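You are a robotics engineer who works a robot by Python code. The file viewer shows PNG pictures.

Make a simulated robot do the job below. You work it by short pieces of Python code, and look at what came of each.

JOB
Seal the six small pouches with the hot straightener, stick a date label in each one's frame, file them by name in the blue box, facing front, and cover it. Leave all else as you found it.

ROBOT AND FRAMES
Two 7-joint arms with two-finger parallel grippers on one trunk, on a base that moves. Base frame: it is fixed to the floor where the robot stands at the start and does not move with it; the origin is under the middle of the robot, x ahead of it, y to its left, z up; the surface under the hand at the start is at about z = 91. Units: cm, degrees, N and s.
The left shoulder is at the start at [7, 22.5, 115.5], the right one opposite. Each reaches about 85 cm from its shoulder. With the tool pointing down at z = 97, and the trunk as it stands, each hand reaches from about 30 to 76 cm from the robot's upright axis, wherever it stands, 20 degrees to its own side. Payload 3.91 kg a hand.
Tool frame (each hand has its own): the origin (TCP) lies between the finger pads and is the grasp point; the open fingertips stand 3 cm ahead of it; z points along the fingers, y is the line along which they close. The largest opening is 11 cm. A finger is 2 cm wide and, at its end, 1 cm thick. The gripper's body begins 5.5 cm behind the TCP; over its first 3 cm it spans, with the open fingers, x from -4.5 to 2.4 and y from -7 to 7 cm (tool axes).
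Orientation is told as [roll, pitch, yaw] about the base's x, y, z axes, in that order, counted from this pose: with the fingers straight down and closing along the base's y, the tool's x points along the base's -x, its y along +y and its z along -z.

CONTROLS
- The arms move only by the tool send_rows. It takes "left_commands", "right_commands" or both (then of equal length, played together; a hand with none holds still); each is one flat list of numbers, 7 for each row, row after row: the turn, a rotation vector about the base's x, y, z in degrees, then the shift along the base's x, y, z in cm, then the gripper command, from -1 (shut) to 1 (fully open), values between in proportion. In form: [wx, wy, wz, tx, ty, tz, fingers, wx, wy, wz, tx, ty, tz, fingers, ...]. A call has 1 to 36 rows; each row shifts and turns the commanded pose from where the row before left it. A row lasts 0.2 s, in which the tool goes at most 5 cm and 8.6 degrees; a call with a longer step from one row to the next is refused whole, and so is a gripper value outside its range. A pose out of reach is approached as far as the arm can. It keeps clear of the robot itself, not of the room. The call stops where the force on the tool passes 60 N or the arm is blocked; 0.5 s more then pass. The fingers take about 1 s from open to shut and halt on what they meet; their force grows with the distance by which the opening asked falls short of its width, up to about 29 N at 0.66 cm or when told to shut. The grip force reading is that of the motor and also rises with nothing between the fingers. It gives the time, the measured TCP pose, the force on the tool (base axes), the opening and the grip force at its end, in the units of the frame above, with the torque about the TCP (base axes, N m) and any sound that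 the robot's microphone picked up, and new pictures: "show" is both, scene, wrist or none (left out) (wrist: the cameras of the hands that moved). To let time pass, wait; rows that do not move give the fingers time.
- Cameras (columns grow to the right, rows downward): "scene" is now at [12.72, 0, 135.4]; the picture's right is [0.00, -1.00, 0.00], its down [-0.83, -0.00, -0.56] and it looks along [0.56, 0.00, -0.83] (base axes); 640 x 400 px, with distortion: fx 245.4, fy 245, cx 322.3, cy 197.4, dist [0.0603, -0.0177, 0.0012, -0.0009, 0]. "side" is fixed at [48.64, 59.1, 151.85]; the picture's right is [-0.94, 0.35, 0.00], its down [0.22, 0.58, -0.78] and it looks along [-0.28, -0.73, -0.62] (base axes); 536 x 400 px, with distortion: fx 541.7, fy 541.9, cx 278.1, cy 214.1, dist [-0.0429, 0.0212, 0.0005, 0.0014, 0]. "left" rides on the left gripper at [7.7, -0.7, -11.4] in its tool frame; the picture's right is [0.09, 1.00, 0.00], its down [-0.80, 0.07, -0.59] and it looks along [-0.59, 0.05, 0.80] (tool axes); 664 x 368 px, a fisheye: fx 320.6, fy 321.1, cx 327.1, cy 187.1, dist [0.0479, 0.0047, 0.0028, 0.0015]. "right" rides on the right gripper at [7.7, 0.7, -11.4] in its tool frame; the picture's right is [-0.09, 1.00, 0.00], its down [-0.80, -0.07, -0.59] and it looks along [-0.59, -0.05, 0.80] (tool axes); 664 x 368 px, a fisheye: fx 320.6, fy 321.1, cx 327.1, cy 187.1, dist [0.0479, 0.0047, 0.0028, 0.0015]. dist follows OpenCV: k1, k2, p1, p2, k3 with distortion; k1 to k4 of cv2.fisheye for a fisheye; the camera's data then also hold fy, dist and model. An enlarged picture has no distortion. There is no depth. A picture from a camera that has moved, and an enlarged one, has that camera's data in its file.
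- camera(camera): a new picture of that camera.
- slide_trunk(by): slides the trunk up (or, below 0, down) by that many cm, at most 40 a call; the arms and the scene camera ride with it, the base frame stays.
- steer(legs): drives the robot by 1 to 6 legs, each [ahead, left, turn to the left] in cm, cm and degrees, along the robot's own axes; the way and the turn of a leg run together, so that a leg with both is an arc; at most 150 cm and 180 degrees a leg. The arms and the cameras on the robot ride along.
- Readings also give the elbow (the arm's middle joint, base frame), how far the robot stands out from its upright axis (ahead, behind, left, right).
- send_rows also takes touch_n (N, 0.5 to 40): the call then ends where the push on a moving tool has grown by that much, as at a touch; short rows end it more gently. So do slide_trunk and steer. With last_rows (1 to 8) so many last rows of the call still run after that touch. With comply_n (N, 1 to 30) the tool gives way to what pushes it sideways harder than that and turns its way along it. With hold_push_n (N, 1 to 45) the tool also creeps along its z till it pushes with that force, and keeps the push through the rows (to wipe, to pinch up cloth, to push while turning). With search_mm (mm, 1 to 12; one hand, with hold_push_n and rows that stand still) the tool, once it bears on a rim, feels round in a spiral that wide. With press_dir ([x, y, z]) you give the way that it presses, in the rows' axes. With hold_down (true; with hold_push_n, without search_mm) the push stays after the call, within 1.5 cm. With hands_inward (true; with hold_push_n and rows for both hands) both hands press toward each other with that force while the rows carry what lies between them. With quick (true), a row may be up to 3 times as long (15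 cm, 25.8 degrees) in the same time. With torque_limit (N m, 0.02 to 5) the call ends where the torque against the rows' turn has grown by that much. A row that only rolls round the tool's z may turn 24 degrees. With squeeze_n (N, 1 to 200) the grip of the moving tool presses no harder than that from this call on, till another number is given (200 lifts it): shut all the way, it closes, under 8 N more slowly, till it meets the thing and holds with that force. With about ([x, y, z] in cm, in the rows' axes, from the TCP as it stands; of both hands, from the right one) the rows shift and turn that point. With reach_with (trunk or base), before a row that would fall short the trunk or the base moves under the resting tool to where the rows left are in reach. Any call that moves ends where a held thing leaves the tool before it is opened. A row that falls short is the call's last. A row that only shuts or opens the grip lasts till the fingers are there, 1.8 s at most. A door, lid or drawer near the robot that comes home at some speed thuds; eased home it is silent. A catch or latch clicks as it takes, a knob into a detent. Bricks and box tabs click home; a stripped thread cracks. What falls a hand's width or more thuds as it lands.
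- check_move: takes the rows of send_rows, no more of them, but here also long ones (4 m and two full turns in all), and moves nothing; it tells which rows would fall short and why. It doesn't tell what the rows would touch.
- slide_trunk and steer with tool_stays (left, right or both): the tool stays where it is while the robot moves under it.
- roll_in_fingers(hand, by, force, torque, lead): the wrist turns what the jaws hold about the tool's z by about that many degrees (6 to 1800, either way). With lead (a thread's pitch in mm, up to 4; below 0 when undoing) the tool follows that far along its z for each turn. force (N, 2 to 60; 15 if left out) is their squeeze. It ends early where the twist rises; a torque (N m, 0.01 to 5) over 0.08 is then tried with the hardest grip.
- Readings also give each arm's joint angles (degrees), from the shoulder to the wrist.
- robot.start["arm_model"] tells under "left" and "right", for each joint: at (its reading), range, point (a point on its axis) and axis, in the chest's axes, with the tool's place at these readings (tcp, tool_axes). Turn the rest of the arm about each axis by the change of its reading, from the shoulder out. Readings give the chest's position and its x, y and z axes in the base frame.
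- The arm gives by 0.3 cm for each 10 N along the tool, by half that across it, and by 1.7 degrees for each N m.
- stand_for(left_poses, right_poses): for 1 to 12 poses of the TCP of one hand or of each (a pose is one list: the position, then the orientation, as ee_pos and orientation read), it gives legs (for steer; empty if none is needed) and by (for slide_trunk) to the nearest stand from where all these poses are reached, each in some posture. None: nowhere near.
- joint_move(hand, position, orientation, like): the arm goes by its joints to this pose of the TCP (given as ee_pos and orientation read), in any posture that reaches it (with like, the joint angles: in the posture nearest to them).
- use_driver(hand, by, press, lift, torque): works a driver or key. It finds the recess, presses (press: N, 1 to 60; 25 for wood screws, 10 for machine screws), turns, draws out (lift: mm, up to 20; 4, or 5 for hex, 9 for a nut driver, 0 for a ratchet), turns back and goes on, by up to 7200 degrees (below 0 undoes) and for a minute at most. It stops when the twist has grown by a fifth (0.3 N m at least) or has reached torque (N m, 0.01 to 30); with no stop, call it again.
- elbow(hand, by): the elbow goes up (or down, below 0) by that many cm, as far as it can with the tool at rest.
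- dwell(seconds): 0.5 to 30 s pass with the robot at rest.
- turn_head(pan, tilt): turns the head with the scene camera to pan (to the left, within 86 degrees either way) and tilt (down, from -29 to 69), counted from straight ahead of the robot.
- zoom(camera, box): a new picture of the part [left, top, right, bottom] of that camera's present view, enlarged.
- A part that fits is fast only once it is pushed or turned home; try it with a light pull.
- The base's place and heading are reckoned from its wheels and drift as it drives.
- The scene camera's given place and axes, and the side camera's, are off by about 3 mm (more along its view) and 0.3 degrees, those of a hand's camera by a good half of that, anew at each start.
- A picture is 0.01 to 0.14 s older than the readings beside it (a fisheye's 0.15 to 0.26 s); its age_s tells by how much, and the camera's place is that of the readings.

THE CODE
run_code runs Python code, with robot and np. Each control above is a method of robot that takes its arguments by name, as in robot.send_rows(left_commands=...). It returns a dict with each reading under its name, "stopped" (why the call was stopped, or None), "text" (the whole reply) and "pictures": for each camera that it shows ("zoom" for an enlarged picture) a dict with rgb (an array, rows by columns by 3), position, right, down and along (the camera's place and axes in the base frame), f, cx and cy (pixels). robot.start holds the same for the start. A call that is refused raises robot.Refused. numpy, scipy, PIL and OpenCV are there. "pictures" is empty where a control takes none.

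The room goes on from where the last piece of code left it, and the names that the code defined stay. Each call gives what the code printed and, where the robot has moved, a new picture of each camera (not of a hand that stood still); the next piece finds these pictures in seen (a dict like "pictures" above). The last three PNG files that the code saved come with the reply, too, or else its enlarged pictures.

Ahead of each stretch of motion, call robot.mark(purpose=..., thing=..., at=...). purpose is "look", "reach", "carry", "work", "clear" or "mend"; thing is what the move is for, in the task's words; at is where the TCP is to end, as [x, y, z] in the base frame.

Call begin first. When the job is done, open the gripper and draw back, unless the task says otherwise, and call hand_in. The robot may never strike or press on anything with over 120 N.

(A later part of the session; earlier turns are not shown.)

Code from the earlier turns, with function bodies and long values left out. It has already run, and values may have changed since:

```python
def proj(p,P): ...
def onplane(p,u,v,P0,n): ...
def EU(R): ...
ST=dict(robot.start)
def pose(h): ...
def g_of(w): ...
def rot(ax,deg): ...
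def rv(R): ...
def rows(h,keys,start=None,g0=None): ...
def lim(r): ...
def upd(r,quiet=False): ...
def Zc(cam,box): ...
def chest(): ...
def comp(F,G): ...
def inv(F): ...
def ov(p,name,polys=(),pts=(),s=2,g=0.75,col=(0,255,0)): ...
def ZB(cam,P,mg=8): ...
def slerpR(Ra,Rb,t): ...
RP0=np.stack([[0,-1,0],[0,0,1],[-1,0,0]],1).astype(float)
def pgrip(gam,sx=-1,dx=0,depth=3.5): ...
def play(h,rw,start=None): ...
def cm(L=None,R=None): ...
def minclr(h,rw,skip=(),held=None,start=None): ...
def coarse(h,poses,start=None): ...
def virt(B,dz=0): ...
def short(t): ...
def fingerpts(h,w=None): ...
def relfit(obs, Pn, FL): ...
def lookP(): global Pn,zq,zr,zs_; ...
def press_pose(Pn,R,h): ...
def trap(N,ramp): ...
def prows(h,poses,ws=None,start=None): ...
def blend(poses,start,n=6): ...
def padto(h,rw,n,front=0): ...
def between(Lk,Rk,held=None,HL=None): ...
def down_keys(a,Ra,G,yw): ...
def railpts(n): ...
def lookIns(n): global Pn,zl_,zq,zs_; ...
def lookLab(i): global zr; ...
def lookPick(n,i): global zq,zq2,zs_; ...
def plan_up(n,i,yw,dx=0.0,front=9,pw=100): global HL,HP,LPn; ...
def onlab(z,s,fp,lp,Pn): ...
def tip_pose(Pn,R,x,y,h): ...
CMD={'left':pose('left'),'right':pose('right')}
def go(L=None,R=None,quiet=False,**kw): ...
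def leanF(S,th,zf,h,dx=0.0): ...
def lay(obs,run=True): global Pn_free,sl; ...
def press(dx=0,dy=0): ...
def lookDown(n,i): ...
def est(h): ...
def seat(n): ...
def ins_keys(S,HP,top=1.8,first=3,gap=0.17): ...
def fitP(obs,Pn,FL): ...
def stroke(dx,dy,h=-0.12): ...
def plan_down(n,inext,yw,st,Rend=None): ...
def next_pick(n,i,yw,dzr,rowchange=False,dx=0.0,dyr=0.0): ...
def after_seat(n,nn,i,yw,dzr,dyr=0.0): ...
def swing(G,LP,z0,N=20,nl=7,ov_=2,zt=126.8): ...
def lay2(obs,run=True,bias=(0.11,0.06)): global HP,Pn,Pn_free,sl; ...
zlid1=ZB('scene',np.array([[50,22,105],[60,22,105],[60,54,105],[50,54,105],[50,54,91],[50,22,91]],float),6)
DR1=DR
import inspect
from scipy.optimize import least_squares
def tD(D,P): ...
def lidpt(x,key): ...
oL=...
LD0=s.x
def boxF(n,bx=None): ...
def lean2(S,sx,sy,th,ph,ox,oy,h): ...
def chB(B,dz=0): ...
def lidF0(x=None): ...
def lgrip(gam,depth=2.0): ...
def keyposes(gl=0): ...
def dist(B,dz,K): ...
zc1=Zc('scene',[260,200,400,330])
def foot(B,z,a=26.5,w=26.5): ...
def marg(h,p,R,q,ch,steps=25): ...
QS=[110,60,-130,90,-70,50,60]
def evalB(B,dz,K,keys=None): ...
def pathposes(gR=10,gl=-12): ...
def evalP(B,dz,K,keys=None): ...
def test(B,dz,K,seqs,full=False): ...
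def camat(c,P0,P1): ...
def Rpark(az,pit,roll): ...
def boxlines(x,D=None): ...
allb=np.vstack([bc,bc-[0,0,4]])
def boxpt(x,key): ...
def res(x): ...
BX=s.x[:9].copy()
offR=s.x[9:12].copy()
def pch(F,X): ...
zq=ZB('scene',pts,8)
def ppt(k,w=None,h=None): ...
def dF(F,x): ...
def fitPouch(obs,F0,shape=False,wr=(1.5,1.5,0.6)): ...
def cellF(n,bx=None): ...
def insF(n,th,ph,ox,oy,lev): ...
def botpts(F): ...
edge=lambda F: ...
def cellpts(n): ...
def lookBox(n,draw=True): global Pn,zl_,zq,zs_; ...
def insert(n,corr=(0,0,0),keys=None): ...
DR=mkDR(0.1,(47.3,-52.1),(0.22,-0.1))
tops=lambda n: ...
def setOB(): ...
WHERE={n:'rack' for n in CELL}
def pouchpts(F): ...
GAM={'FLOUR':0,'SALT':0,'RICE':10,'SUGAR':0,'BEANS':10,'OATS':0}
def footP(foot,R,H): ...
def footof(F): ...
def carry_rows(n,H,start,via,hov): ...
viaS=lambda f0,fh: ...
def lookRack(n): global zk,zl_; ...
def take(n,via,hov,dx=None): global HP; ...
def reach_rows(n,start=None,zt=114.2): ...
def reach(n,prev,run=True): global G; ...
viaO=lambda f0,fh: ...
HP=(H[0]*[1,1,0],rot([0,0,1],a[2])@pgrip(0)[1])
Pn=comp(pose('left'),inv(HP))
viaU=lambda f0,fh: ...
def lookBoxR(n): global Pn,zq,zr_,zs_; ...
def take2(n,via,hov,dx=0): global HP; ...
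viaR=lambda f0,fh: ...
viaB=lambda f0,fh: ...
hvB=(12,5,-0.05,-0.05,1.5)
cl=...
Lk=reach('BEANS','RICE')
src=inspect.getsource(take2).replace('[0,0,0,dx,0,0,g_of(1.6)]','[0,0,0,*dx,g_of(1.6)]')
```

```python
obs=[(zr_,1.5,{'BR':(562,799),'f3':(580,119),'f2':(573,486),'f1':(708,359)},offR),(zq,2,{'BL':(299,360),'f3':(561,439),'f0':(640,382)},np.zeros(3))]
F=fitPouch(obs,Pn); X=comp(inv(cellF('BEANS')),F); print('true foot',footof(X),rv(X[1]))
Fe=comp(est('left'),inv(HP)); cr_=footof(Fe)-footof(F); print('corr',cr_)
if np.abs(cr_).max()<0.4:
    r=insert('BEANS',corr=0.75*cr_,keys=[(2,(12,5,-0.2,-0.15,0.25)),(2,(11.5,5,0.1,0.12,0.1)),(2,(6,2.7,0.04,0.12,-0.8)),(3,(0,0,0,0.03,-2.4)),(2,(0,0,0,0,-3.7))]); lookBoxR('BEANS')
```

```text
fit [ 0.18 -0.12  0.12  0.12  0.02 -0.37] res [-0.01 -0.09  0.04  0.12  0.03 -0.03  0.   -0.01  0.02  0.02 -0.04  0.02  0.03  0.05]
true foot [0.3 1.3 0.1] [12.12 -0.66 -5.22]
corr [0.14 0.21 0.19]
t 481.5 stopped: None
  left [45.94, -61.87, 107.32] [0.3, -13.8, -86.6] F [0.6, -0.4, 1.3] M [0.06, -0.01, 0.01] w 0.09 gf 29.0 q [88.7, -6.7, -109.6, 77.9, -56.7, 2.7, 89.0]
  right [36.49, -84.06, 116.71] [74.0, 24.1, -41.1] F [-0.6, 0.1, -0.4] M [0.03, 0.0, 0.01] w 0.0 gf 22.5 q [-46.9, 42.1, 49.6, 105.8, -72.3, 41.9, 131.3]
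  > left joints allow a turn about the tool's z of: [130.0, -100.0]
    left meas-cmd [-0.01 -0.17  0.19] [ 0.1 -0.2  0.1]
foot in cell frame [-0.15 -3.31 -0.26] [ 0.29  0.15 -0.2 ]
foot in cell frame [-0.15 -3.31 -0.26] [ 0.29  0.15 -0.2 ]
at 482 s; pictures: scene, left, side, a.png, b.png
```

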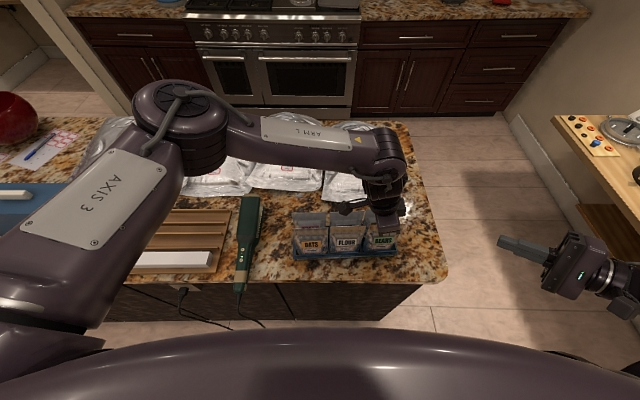

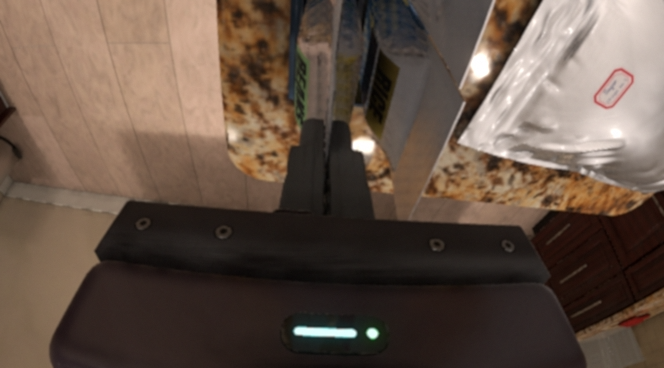

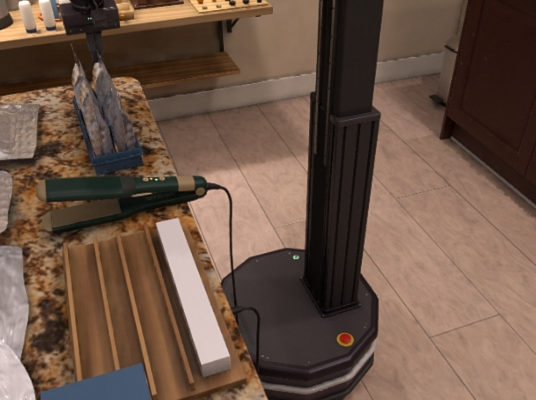

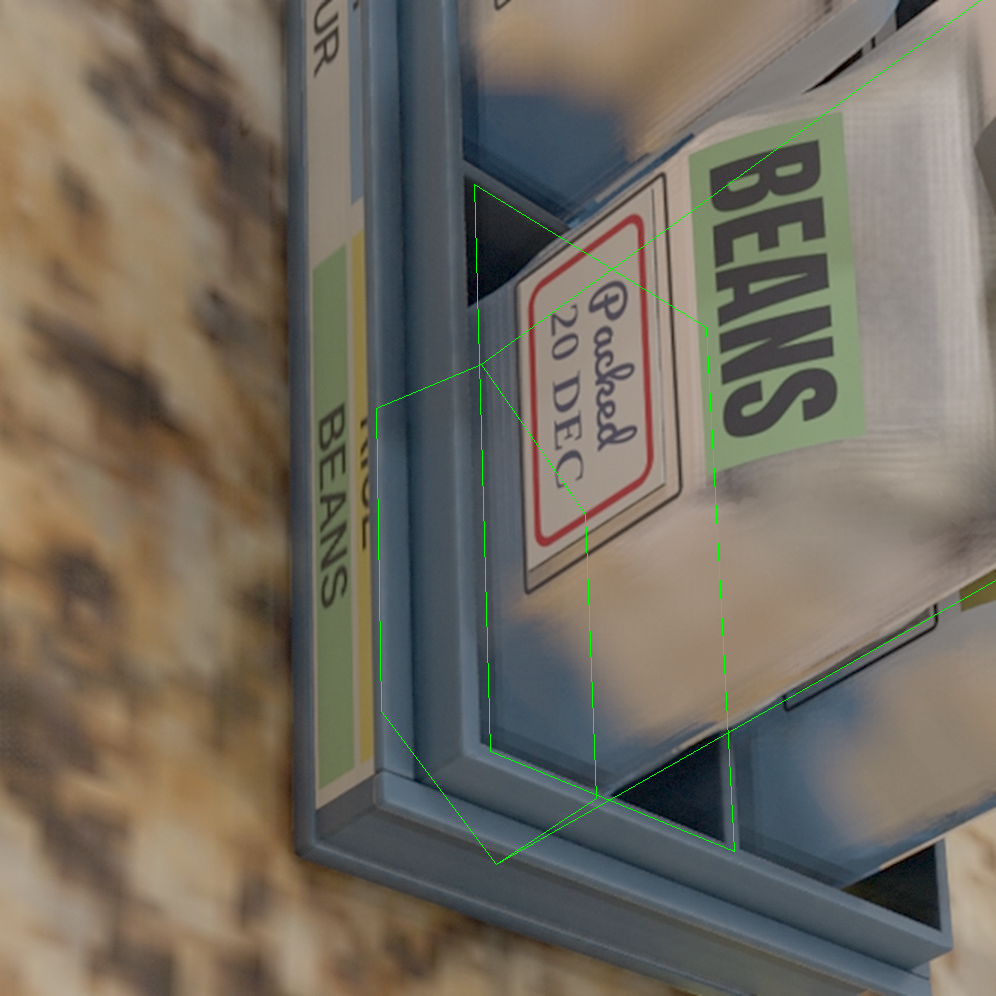

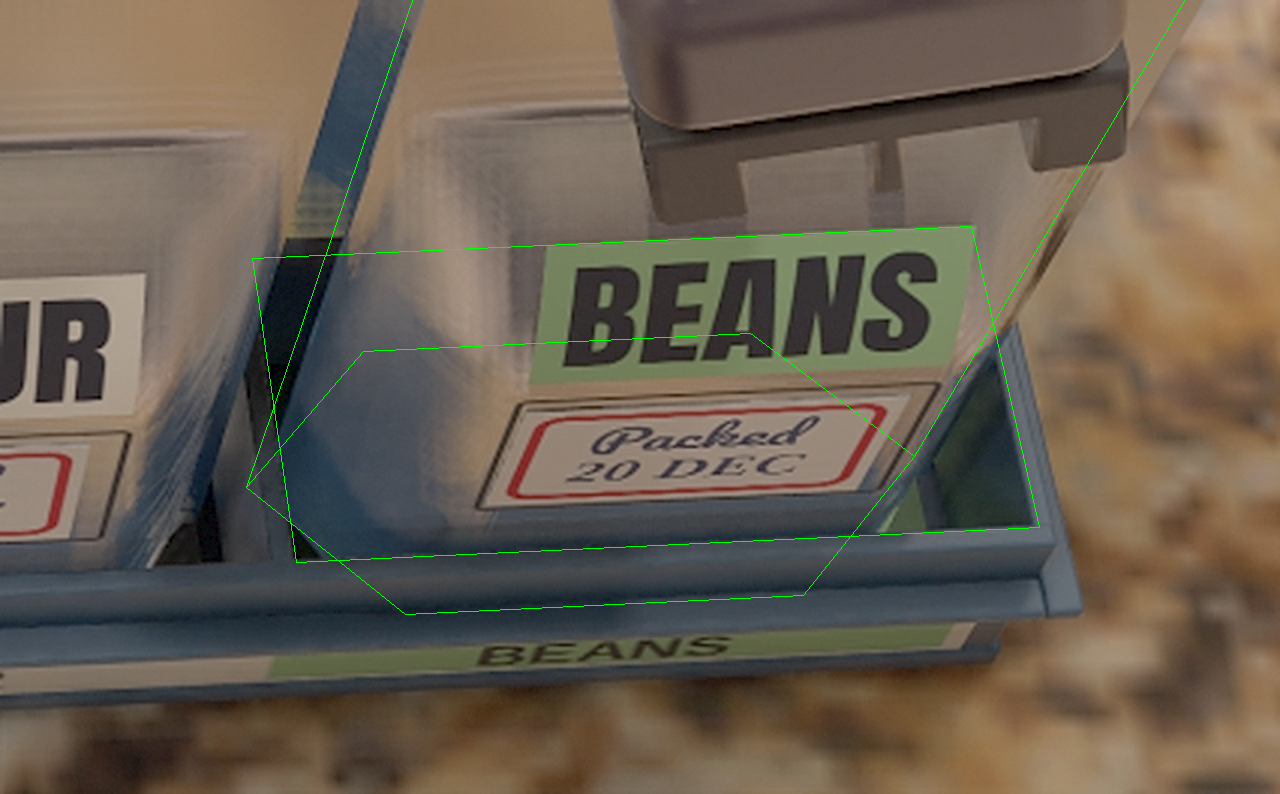

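```python
WHERE['BEANS']='box'; setOB()
LID=comp(DR,lidF0()); GL=comp(LID,lgrip(0)); print(GL[0],EU(GL[1]))
STEP=26.0; bx,by,th=ST['robot x, y, heading']
B2=(bx,by+STEP,th); V=virt(B2,0)
pre=(GL[0]+[0,0,5.6],GL[1]); pre0=V(pre)
p0,R_0=est('left'); a=p0+[0,0.25,4.7]
for m in range(12,26):
    rw=rows('left',[(3,a,R_0,1.8),(2,a+[0.3,4.5,2.3],slerpR(R_0,pre[1],0.05),2.4),(m,pre0[0]+[-0.4,-5,0.1],slerpR(R_0,pre[1],0.95),4.6),(3,pre0[0],pre0[1],5.0)],start=(p0,R_0),g0=g_of(1.6))
    if lim(rw)[2]<4.75: break
Lk=np.vstack([[[0,0,0,0,0,0,g_of(1.6)]],rw]); print(lim(Lk),short(cm(Lk)),minclr('left',Lk,skip=['BEANS','BEANSf'])[:3])
LBX=(np.array([BX[0],BX[1],BX[8]+16.69]),rot('z',BX[2])@RP0); GB_=comp(LBX,lgrip(0)); print(GB_[0])
ps=play('left',Lk)[3::4]+[pre0,V(GL),V((GL[0]+[0,0,5],GL[1])),V((np.array([53,20,119.]),GL[1])),V((np.array([50,-3,125.5]),GL[1])),V((GB_[0]+[0,24,16],GB_[1]))]
V3=virt((bx,by+2,th),0); ps+=[V3((GB_[0]+[0,0,16],GB_[1])),V3(GB_)]
print(short(cm(coarse('left',ps))),[marg('left',*P,QS,chest())[:2] for P in ps[-8:]])
```

```text
[ 55.09  37.7  108.69] [  0.    0.  -90.2]
(26, np.float64(0.9), np.float64(4.5)) OK [(0.9, 'fing', 'RICE', 1), (1.8, 'fing', 'RICEf', 2), (2.1, 'fing', 'RICEf', 3)]
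[ 47.46 -52.25 111.5 ]
OK [(13, 5), (18, 5), (14, 5), (11, 5), (18, 3), (18, 5), (18, 5), (17, 2)]
at 482 s; pictures: scene, side
```

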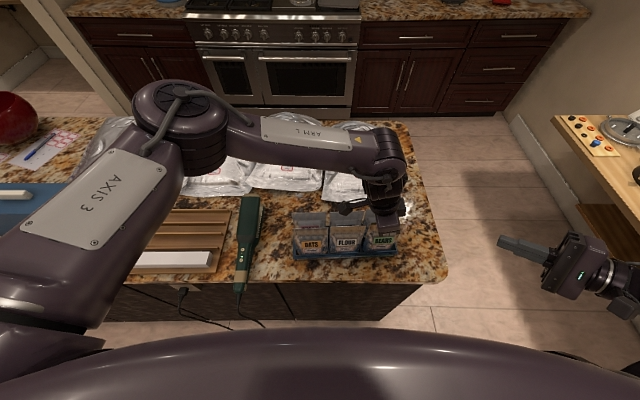

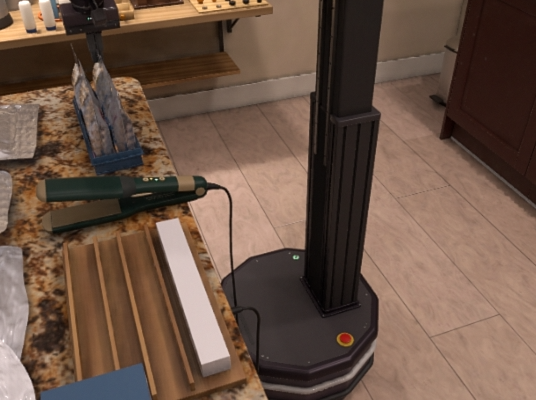

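```python
zc3=Zc('right',[0,0,130,130]); 
cand=np.array([onplane(zc1,503/1.6,533/1.6,[xx,0,0],[1,0,0]) for xx in (25,26,27,28,29)])
ov(zc3,'a.png',pts=list(cand),s=1.5,g=0.45); print(cand,proj(zc3,cand)*1.5)
```

```text
[[ 25.    -9.32  39.67]
 [ 26.    -9.8   33.39]
 [ 27.   -10.27  27.11]
 [ 28.   -10.75  20.83]
 [ 29.   -11.23  14.55]] [[451.11 202.99]
 [450.43 284.3 ]
 [449.83 357.  ]
 [449.28 422.39]
 [448.79 481.51]]
at 482 s; pictures: a.png
```

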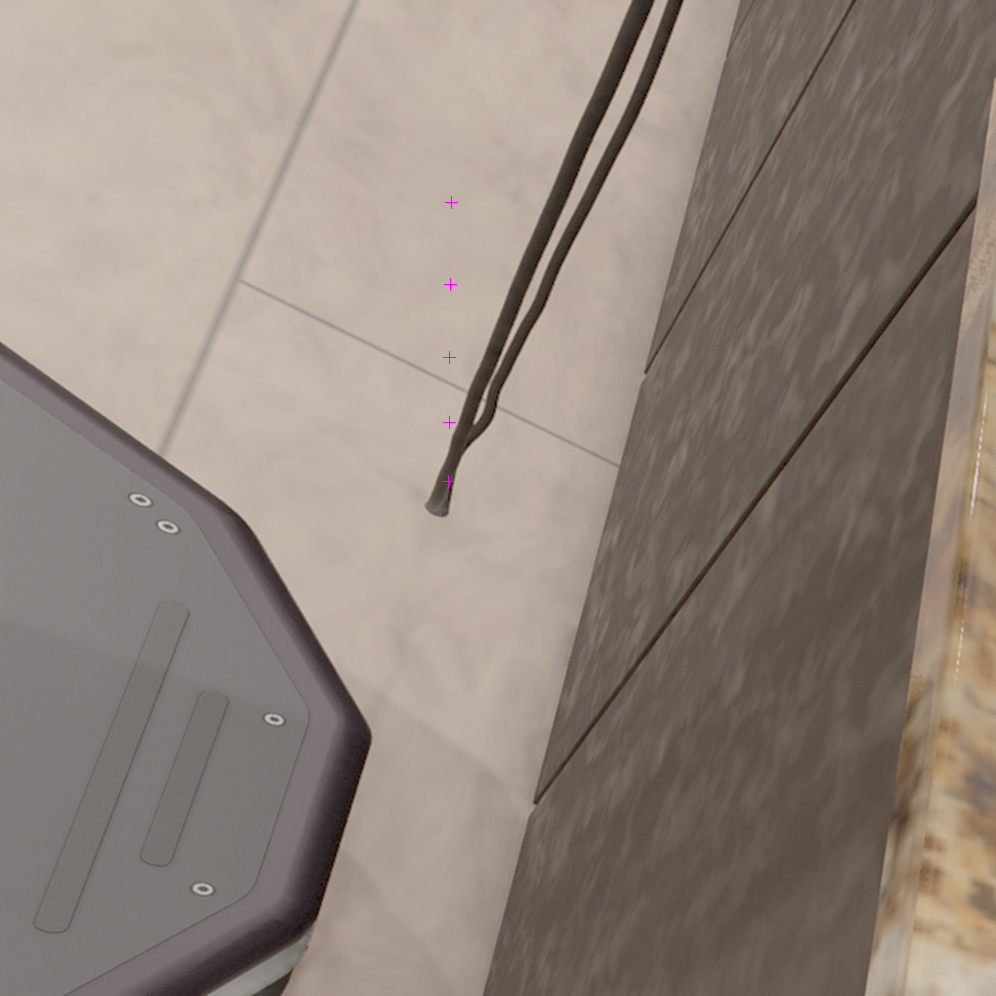

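```python
B2=(0.0,-14.0,th); V=virt(B2,0); pre0=V(pre)
for m in range(10,26):
    rw=rows('left',[(3,a,R_0,1.8),(2,a+[0.5,4.5,2.3],slerpR(R_0,pre[1],0.05),2.4),(m,pre0[0]+[-0.8,-5,0.1],slerpR(R_0,pre[1],0.95),4.6),(3,pre0[0],pre0[1],5.0)],start=(p0,R_0),g0=g_of(1.6))
    if lim(rw)[2]<4.75: break
Lk=np.vstack([[[0,0,0,0,0,0,g_of(1.6)]],rw]); t1=cm(Lk); print(lim(Lk),short(t1),minclr('left',Lk,skip=['BEANS','BEANSf'])[:3],pre0[0])
B3=(3.0,-45.0,th); V3=virt(B3,0)
ps=play('left',Lk)[3::4]+[pre0,V(GL),V((GL[0]+[0,0,5],GL[1])),V((np.array([53,20,119.]),GL[1])),V((np.array([48,-3,125.5]),GL[1])),V3((GB_[0]+[0,0,16],GB_[1])),V3(GB_)]
t2=cm(coarse('left',ps)); print(short(t2),[marg('left',*P,QS,chest())[:2] for P in ps[-7:]])
if t1.startswith('every') and t2.startswith('every'):
    robot.mark(purpose='reach',thing='lid of the blue box',at=list(np.round(GL[0],1)))
    r=go(Lk)
    zA=ZB('scene',np.vstack([allb,allb+[0,0,13]]),6); ov(zA,'a.png',s=2,g=0.7)
    zR=Zc('right',[150,0,400,160]); ov(zR,'b.png',s=1.5,g=0.6)
    zS=ZB('side',np.vstack([allb,allb+[0,0,13]]),8); ov(zS,'c.png',s=2,g=0.7)
```

```text
(24, np.float64(1.1), np.float64(4.7)) OK [(0.9, 'fing', 'RICE', 1), (1.8, 'fing', 'RICEf', 2), (2.1, 'fing', 'RICEf', 3)] [ 58.35   5.65 114.29]
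OK [(14, 5), (19, 5), (15, 5), (14, 3), (20, 5), (19, 2), (18, 2)]
t 487.4 stopped: None
  left [58.3, 5.79, 113.97] [0.0, 0.0, -90.2] F [-0.3, 0.4, -0.7] M [0.02, 0.02, 0.03] w 4.99 gf 0.0 q [103.7, 49.5, -130.6, 52.4, -70.5, 25.1, 3.5]
  right [36.53, -84.01, 116.82] [73.8, 24.0, -41.2] F [0.2, -0.4, 0.1] M [0.04, 0.01, -0.02] w 0.0 gf 23.1 q [-47.0, 42.5, 49.2, 105.1, -72.1, 42.3, 130.9]
  > left joints allow a turn about the tool's z of: [180.0, -180.0]
    left meas-cmd [-0.05  0.06 -0.22] [ 0.1 -0.1  0. ]
at 487 s; pictures: scene, left, side, a.png, b.png, c.png
```

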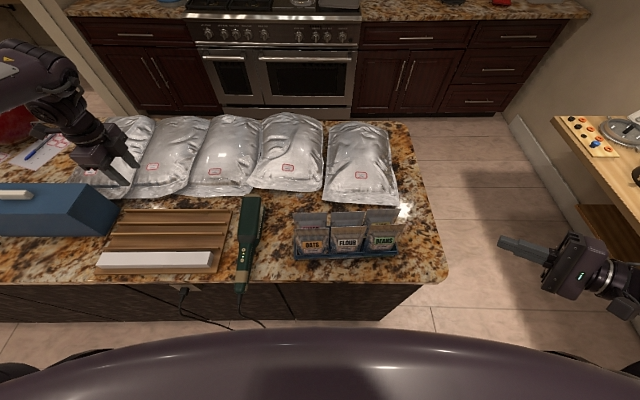

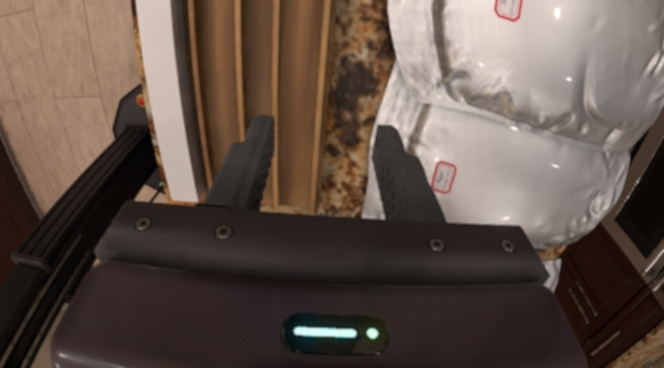

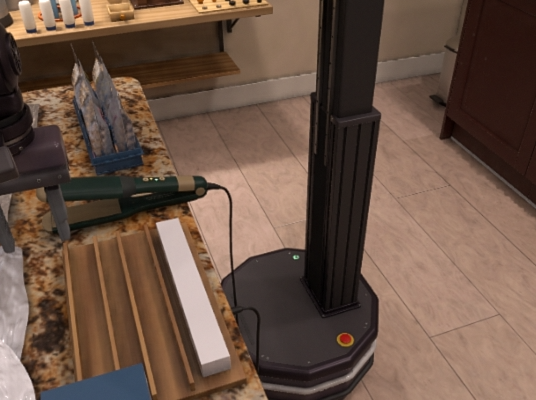

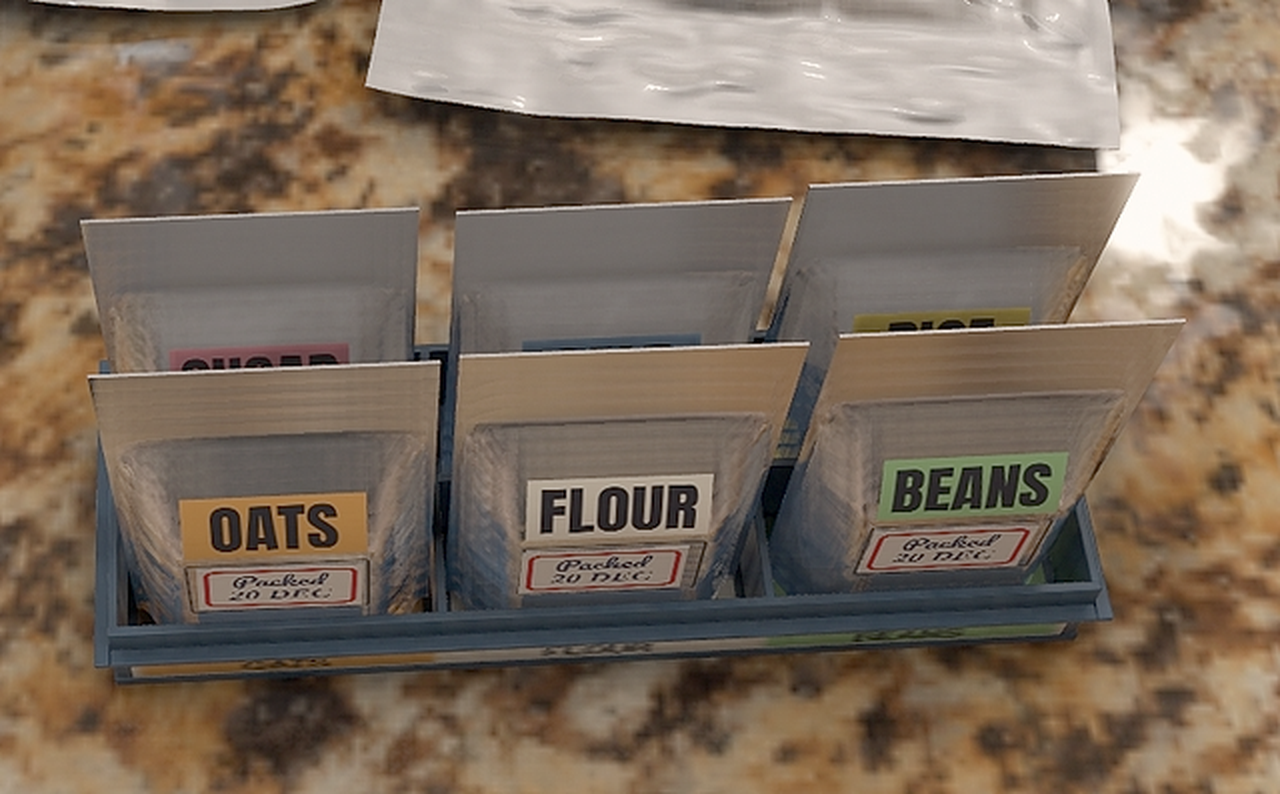

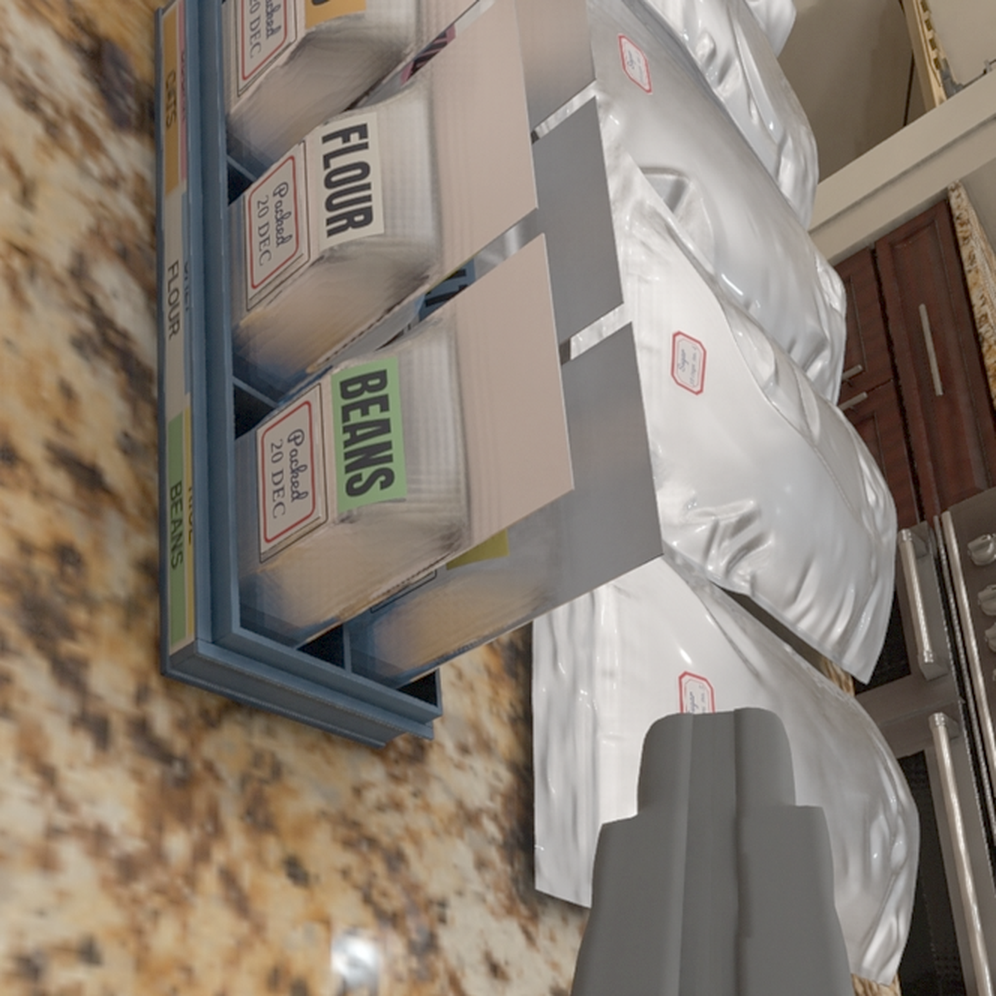

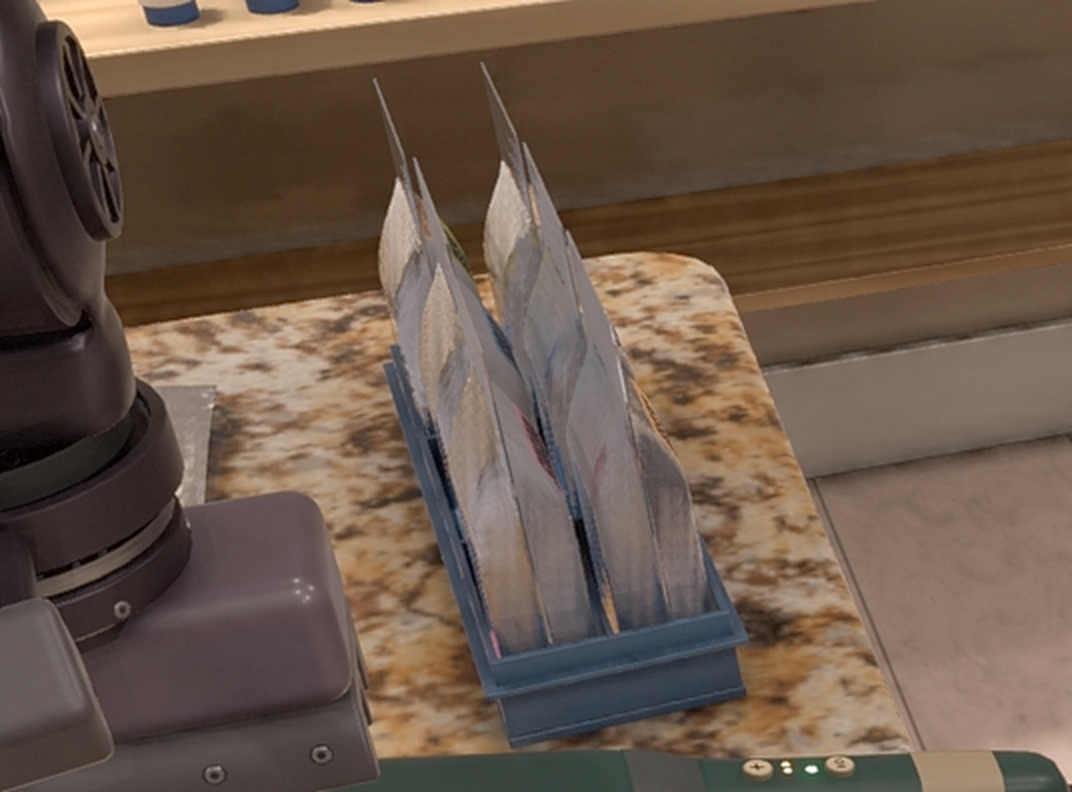

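```python
def drive(B):
    bx,by,th=ST['robot x, y, heading']; d=rot('z',-th)@np.array([B[0]-bx,B[1]-by,0])
    r=upd(robot.steer(legs=[[float(d[0]),float(d[1]),0.0]])); print(ST['robot x, y, heading'],ST['chest position'])
    for h in CMD: CMD[h]=pose(h)
    return r
def lidlines(F,x=None):
    x=LD0 if x is None else x; L,W,hl,hw=x[4],x[5],x[6],x[7]; t=x[3]-x[8]; b=91-x[8]
    rc=lambda l,w,y:pch(F,[[-l/2,y,w/2],[l/2,y,w/2],[l/2,y,-w/2],[-l/2,y,-w/2],[-l/2,y,w/2]])
    return [rc(hl,hw,0),rc(hl,hw,t),rc(L,W,t),rc(L,W,b)]
robot.mark(purpose='reach',thing='lid of the blue box',at=list(np.round(GL[0],1)))
r=drive(B2)
LL=lidlines(LID)
zq=ZB('scene',np.vstack(LL),6); ov(zq,'a.png',polys=LL,s=2,g=0.65)
zl_=ZB('left',np.vstack(LL[:2]+fingerpts('left')),25); ov(zl_,'b.png',polys=LL[:3]+fingerpts('left'),s=1.4,g=0.65)
```

```text
t 489.9 stopped: None
  left [54.61, 38.04, 114.01] [0.1, 0.1, -89.9] F [-0.5, -0.8, -0.5] M [-0.01, 0.01, 0.01] w 4.99 gf 0.1 q [103.7, 49.5, -130.6, 52.4, -70.5, 25.1, 3.5]
  right [33.56, -51.73, 116.67] [74.0, 24.0, -40.7] F [-0.3, 0.3, 0.3] M [0.0, 0.0, 0.03] w 0.0 gf 22.8 q [-47.0, 42.5, 49.2, 105.2, -72.1, 42.3, 130.9]
[-0.16, -13.75, 0.7] [0.54, -14.17, 143.96]
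at 490 s; pictures: scene, right, left, side, a.png, b.png
```

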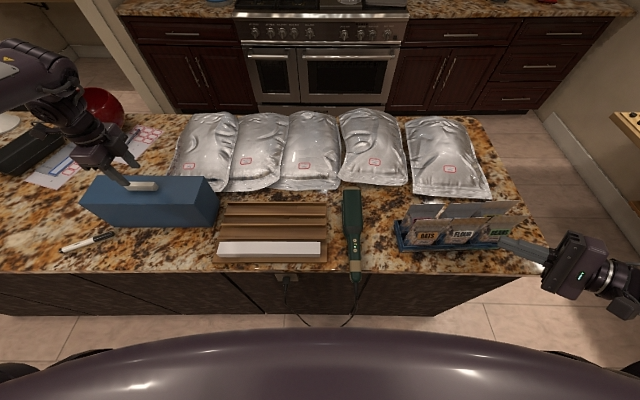

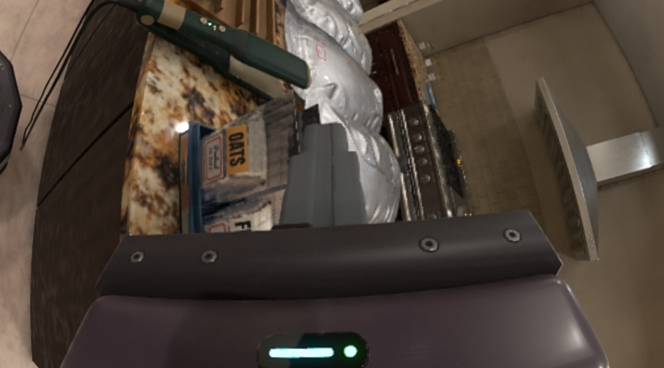

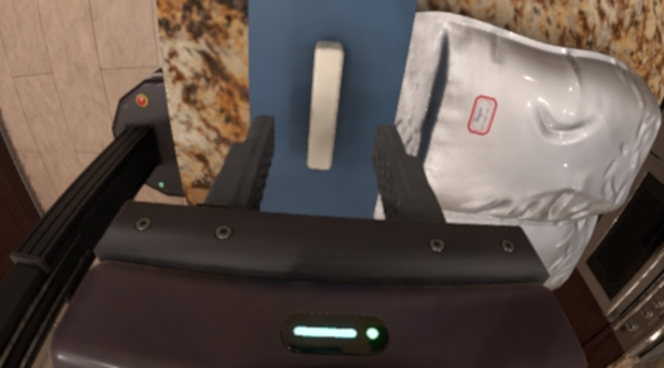

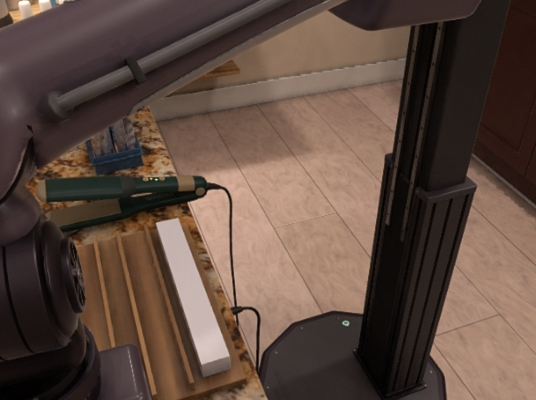

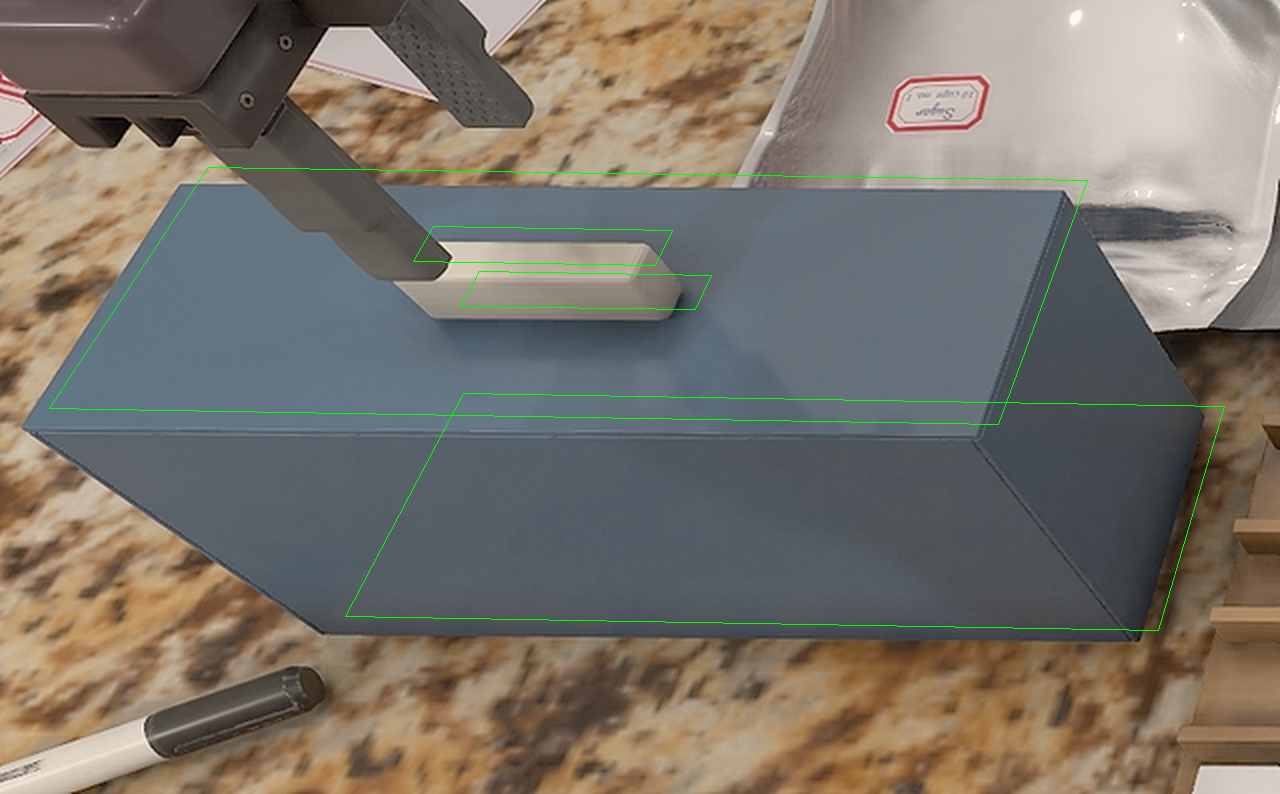

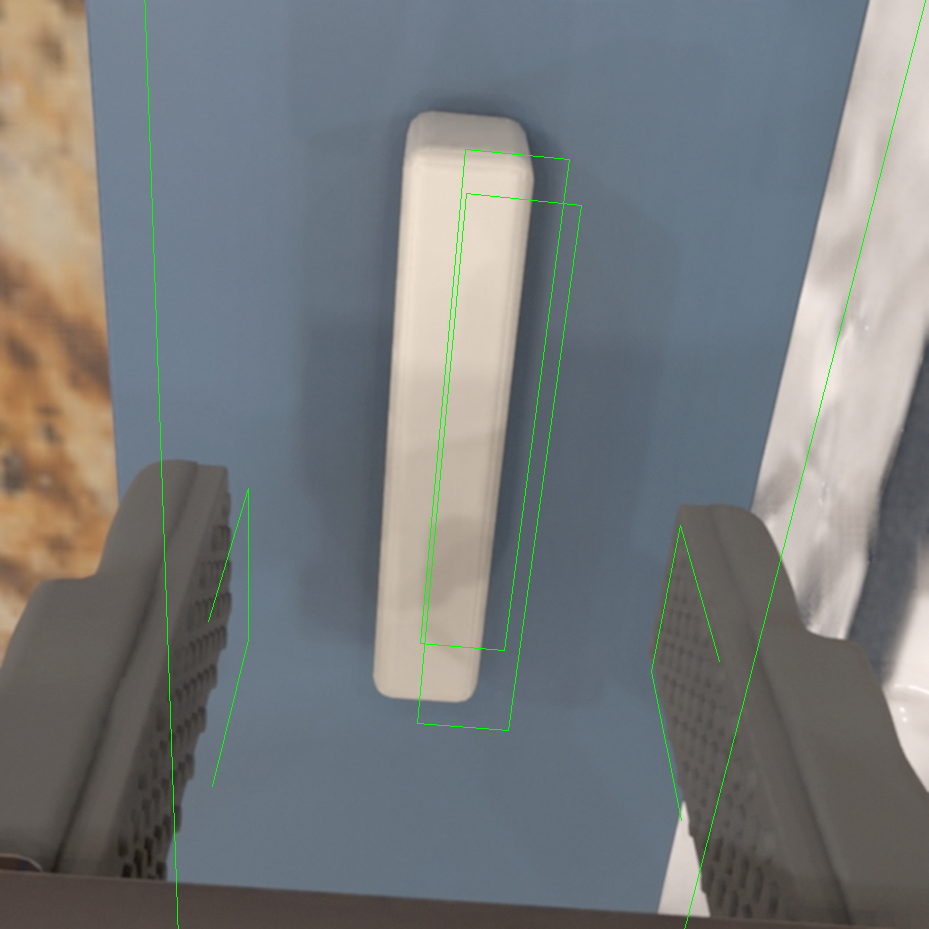

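```python
oL2={('t',-1,1):(22,428),('t',1,1):(180,185),('t',1,-1):(1066,191),('t',-1,-1):(979,438),('b',-1,1):(325,634),('b',-1,-1):(1139,641),('b',1,-1):(1204,416),('ht',1,-1):(650,243),('ht',-1,-1):(633,279),('hb',-1,1):(435,320),('hb',-1,-1):(669,321)}
oL3={('ht',-1,1):(404,158),('ht',1,1):(535,168),('ht',1,-1):(475,704),('ht',-1,-1):(372,696)}
def res(x):
    a=x[:9].copy(); b=x[:9].copy(); b[:3]=x[9:12]
    e=[(proj(zq,lidpt(a,k))[0]*2-v) for k,v in oL2.items()]+[(proj(zlid1,tD(DR1,lidpt(b,k)))[0]*2-v) for k,v in oL.items()]+[(proj(zl_,lidpt(a,k)+x[12:15])[0]*1.4-v)/4 for k,v in oL3.items()]
    return np.r_[np.ravel(e),x[12:15]*10]
s=least_squares(res,[*LD0,*LD0[:3],0,0,0]); print(s.x,np.round(s.fun)); LD=s.x[:9].copy(); LDn=LD.copy()
LID=lidF0(LD); GL=comp(LID,lgrip(0,depth=2.0)); print(GL[0],EU(GL[1]))
Lk=rows('left',[(2,GL[0]+[0,0,3.0],GL[1],4.4),(4,GL[0],GL[1],3.2)]); t=cm(Lk); print(t)
if t.startswith('every') and np.abs(s.fun).max()<8:
    robot.mark(purpose='reach',thing='lid of the blue box',at=list(np.round(GL[0],1)))
    r=go(Lk); print(pose('left')[0]-GL[0])
    LL=lidlines(LID,LD)
    zq=ZB('scene',np.vstack(LL[:2]+fingerpts('left')),10); ov(zq,'a.png',polys=LL[:2]+fingerpts('left'),s=1.6,g=0.65)
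    zl_=ZB('left',np.vstack(LL[:2]+fingerpts('left')),25); ov(zl_,'b.png',polys=LL[:3]+fingerpts('left'),s=1.4,g=0.65)
```

```text
[ 54.48  38.25   0.31 105.26  30.84  10.07   7.89   1.46 107.68  55.01  37.78  -0.27  -0.07  -0.16  -0.  ] [-0. -0.  1. -1. -1. -1. -1. -2. -2. -1.  2.  0.  2. -0. -1.  1. -2.  1.  1.  1.  3.  2. -1. -1.  2. -2. -1. -1. -2. -2.  1. -1.  2. -1.  1.  3. -0.  2. -2.
  1.  0. -3.  0.  2.  1.  3.  1. -1. -1. -1. -1.  0.  1.  1. -1. -2. -0.]
[ 54.48  38.25 108.68] [  0.     0.   -89.69]
every row is in reach
t 491.8 stopped: None
  left [54.38, 38.54, 108.67] [0.0, -0.1, -89.3] F [0.2, -0.2, 0.1] M [0.05, -0.02, 0.02] w 3.19 gf 0.0 q [93.2, 49.3, -122.9, 48.0, -67.7, 21.5, 2.2]
  right [33.47, -51.46, 116.74] [73.9, 24.1, -40.9] F [-0.5, -0.1, 0.6] M [-0.03, 0.04, 0.02] w 0.0 gf 22.8 q [-47.0, 42.5, 49.1, 105.0, -72.1, 42.2, 130.8]
  > left joints allow a turn about the tool's z of: [180.0, -180.0]
    left meas-cmd [-0.1   0.29 -0.01] [-0.1 -0.   0.4]
[-0.1   0.29 -0.01]
at 492 s; pictures: scene, left, side, a.png, b.png
```

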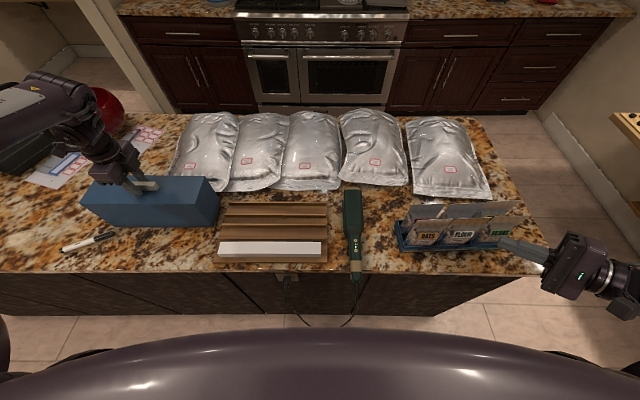

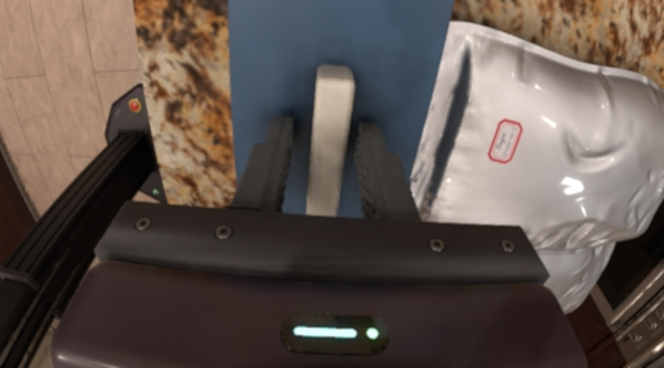

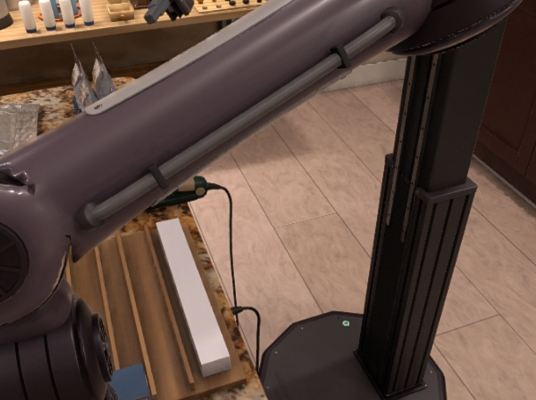

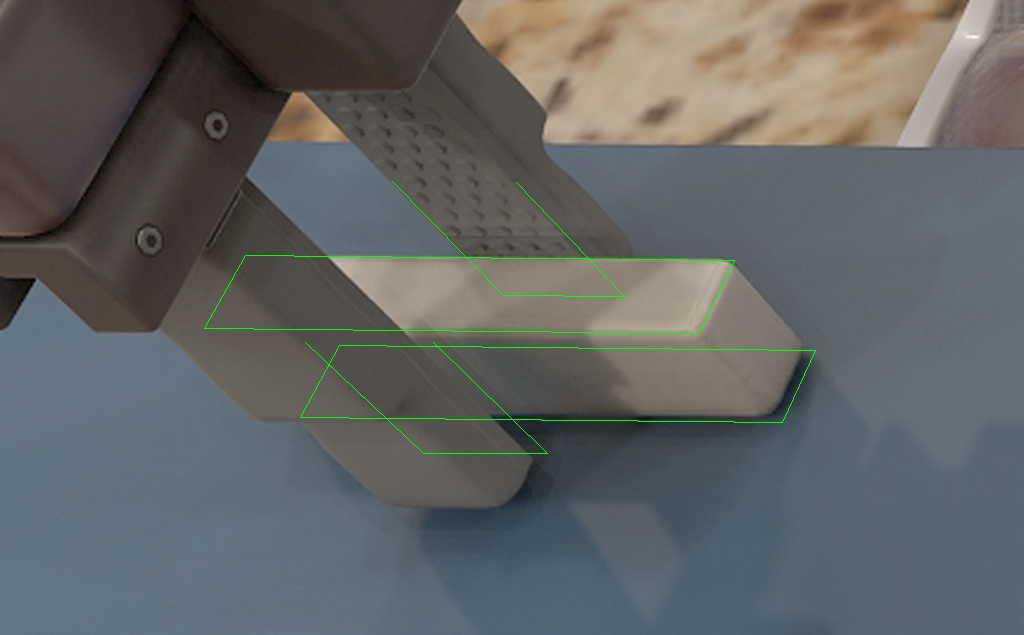

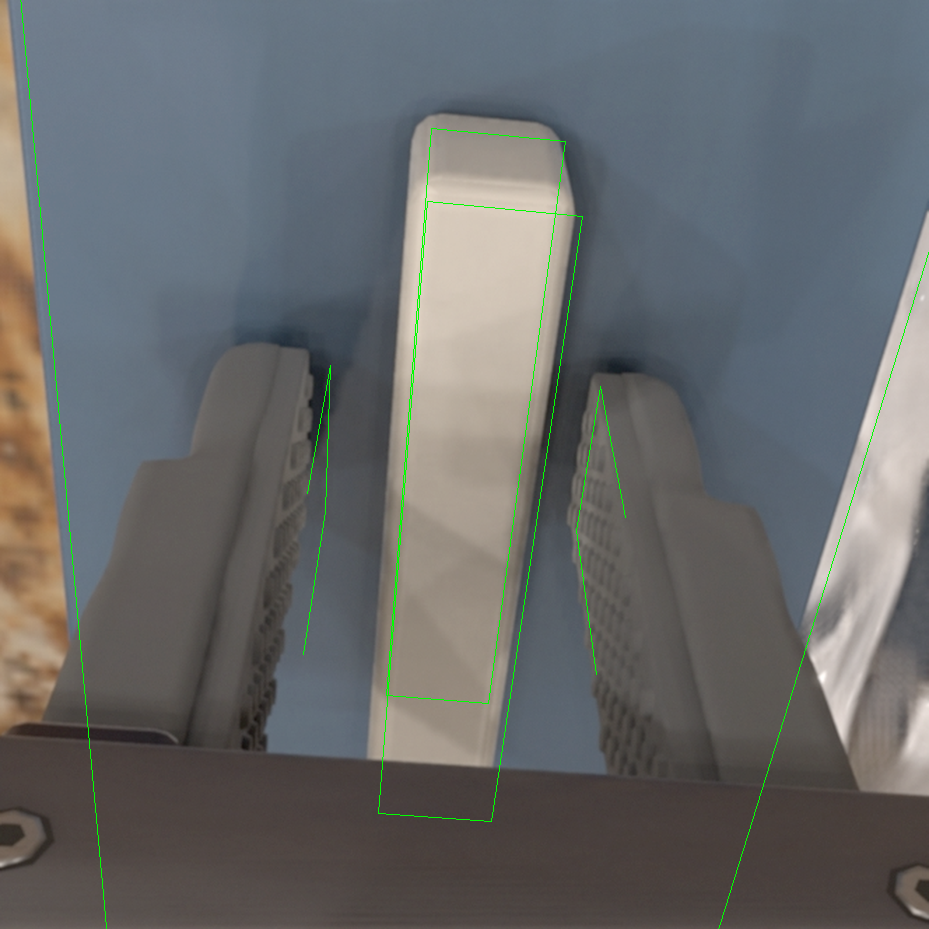

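```python
r=go(np.array([[0,0,0,0.1,-0.22,0,g_of(2.4)],[0,0,0,0,0,0,-1.]]))
H=comp(inv(LID),pose('left')); a=rv(H[1]@lgrip(0)[1].T); HLid=(H[0]*[1,1,0],rot([0,0,1],a[2])@lgrip(0)[1]); print(HLid[0],a)
if ST['left_grip_width']>0.9 and ST['left_gripper_force']>25:
    robot.mark(purpose='carry',thing='lid of the blue box',at=list(np.round(GB_[0],1)))
    r=go(np.array([[0,0,0,0,0,d,-1.] for d in (0.4,1.0,1.4,1.4,1.0,0.5)]))
    Fl=comp(pose('left'),inv(HLid)); LL=lidlines(Fl,LD)
    zq=ZB('scene',np.vstack(LL),6); ov(zq,'a.png',polys=LL[2:],s=2,g=0.65)
```

```text
t 492.4 stopped: None
  left [54.53, 38.4, 108.84] [-0.1, -0.1, -89.3] F [0.3, -0.7, 1.5] M [0.01, 0.06, 0.04] w 1.58 gf 29.3 q [93.1, 48.7, -122.9, 47.4, -67.8, 21.8, 2.2]
  right [33.5, -51.47, 116.75] [73.9, 24.1, -40.9] F [-0.1, -1.1, -0.1] M [0.03, 0.01, -0.03] w 0.0 gf 22.7 q [-46.9, 42.5, 49.1, 105.0, -72.1, 42.2, 130.8]
  > left joints allow a turn about the tool's z of: [180.0, -180.0]
    left meas-cmd [-0.05  0.37  0.16] [-0.1  0.1  0.4]
[-0.15  1.16 -0.  ] [-0.1   0.39  0.1 ]
t 494.8 stopped: None
  left [54.5, 38.15, 114.27] [-0.1, -0.1, -89.3] F [-1.0, 0.3, -2.7] M [0.03, -0.02, 0.01] w 1.57 gf 30.1 q [101.1, 50.5, -123.8, 51.0, -74.3, 21.2, 1.1]
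  right [33.49, -51.43, 116.76] [73.9, 24.1, -40.9] F [-0.4, -0.8, 0.7] M [-0.02, 0.02, 0.01] w 0.0 gf 22.9 q [-46.9, 42.4, 49.2, 105.1, -72.3, 42.2, 130.8]
  > left joints allow a turn about the tool's z of: [180.0, -180.0]
    left meas-cmd [-0.08  0.12 -0.11] [-0.1  0.1  0.4]
at 495 s; pictures: scene, left, side, a.png
```

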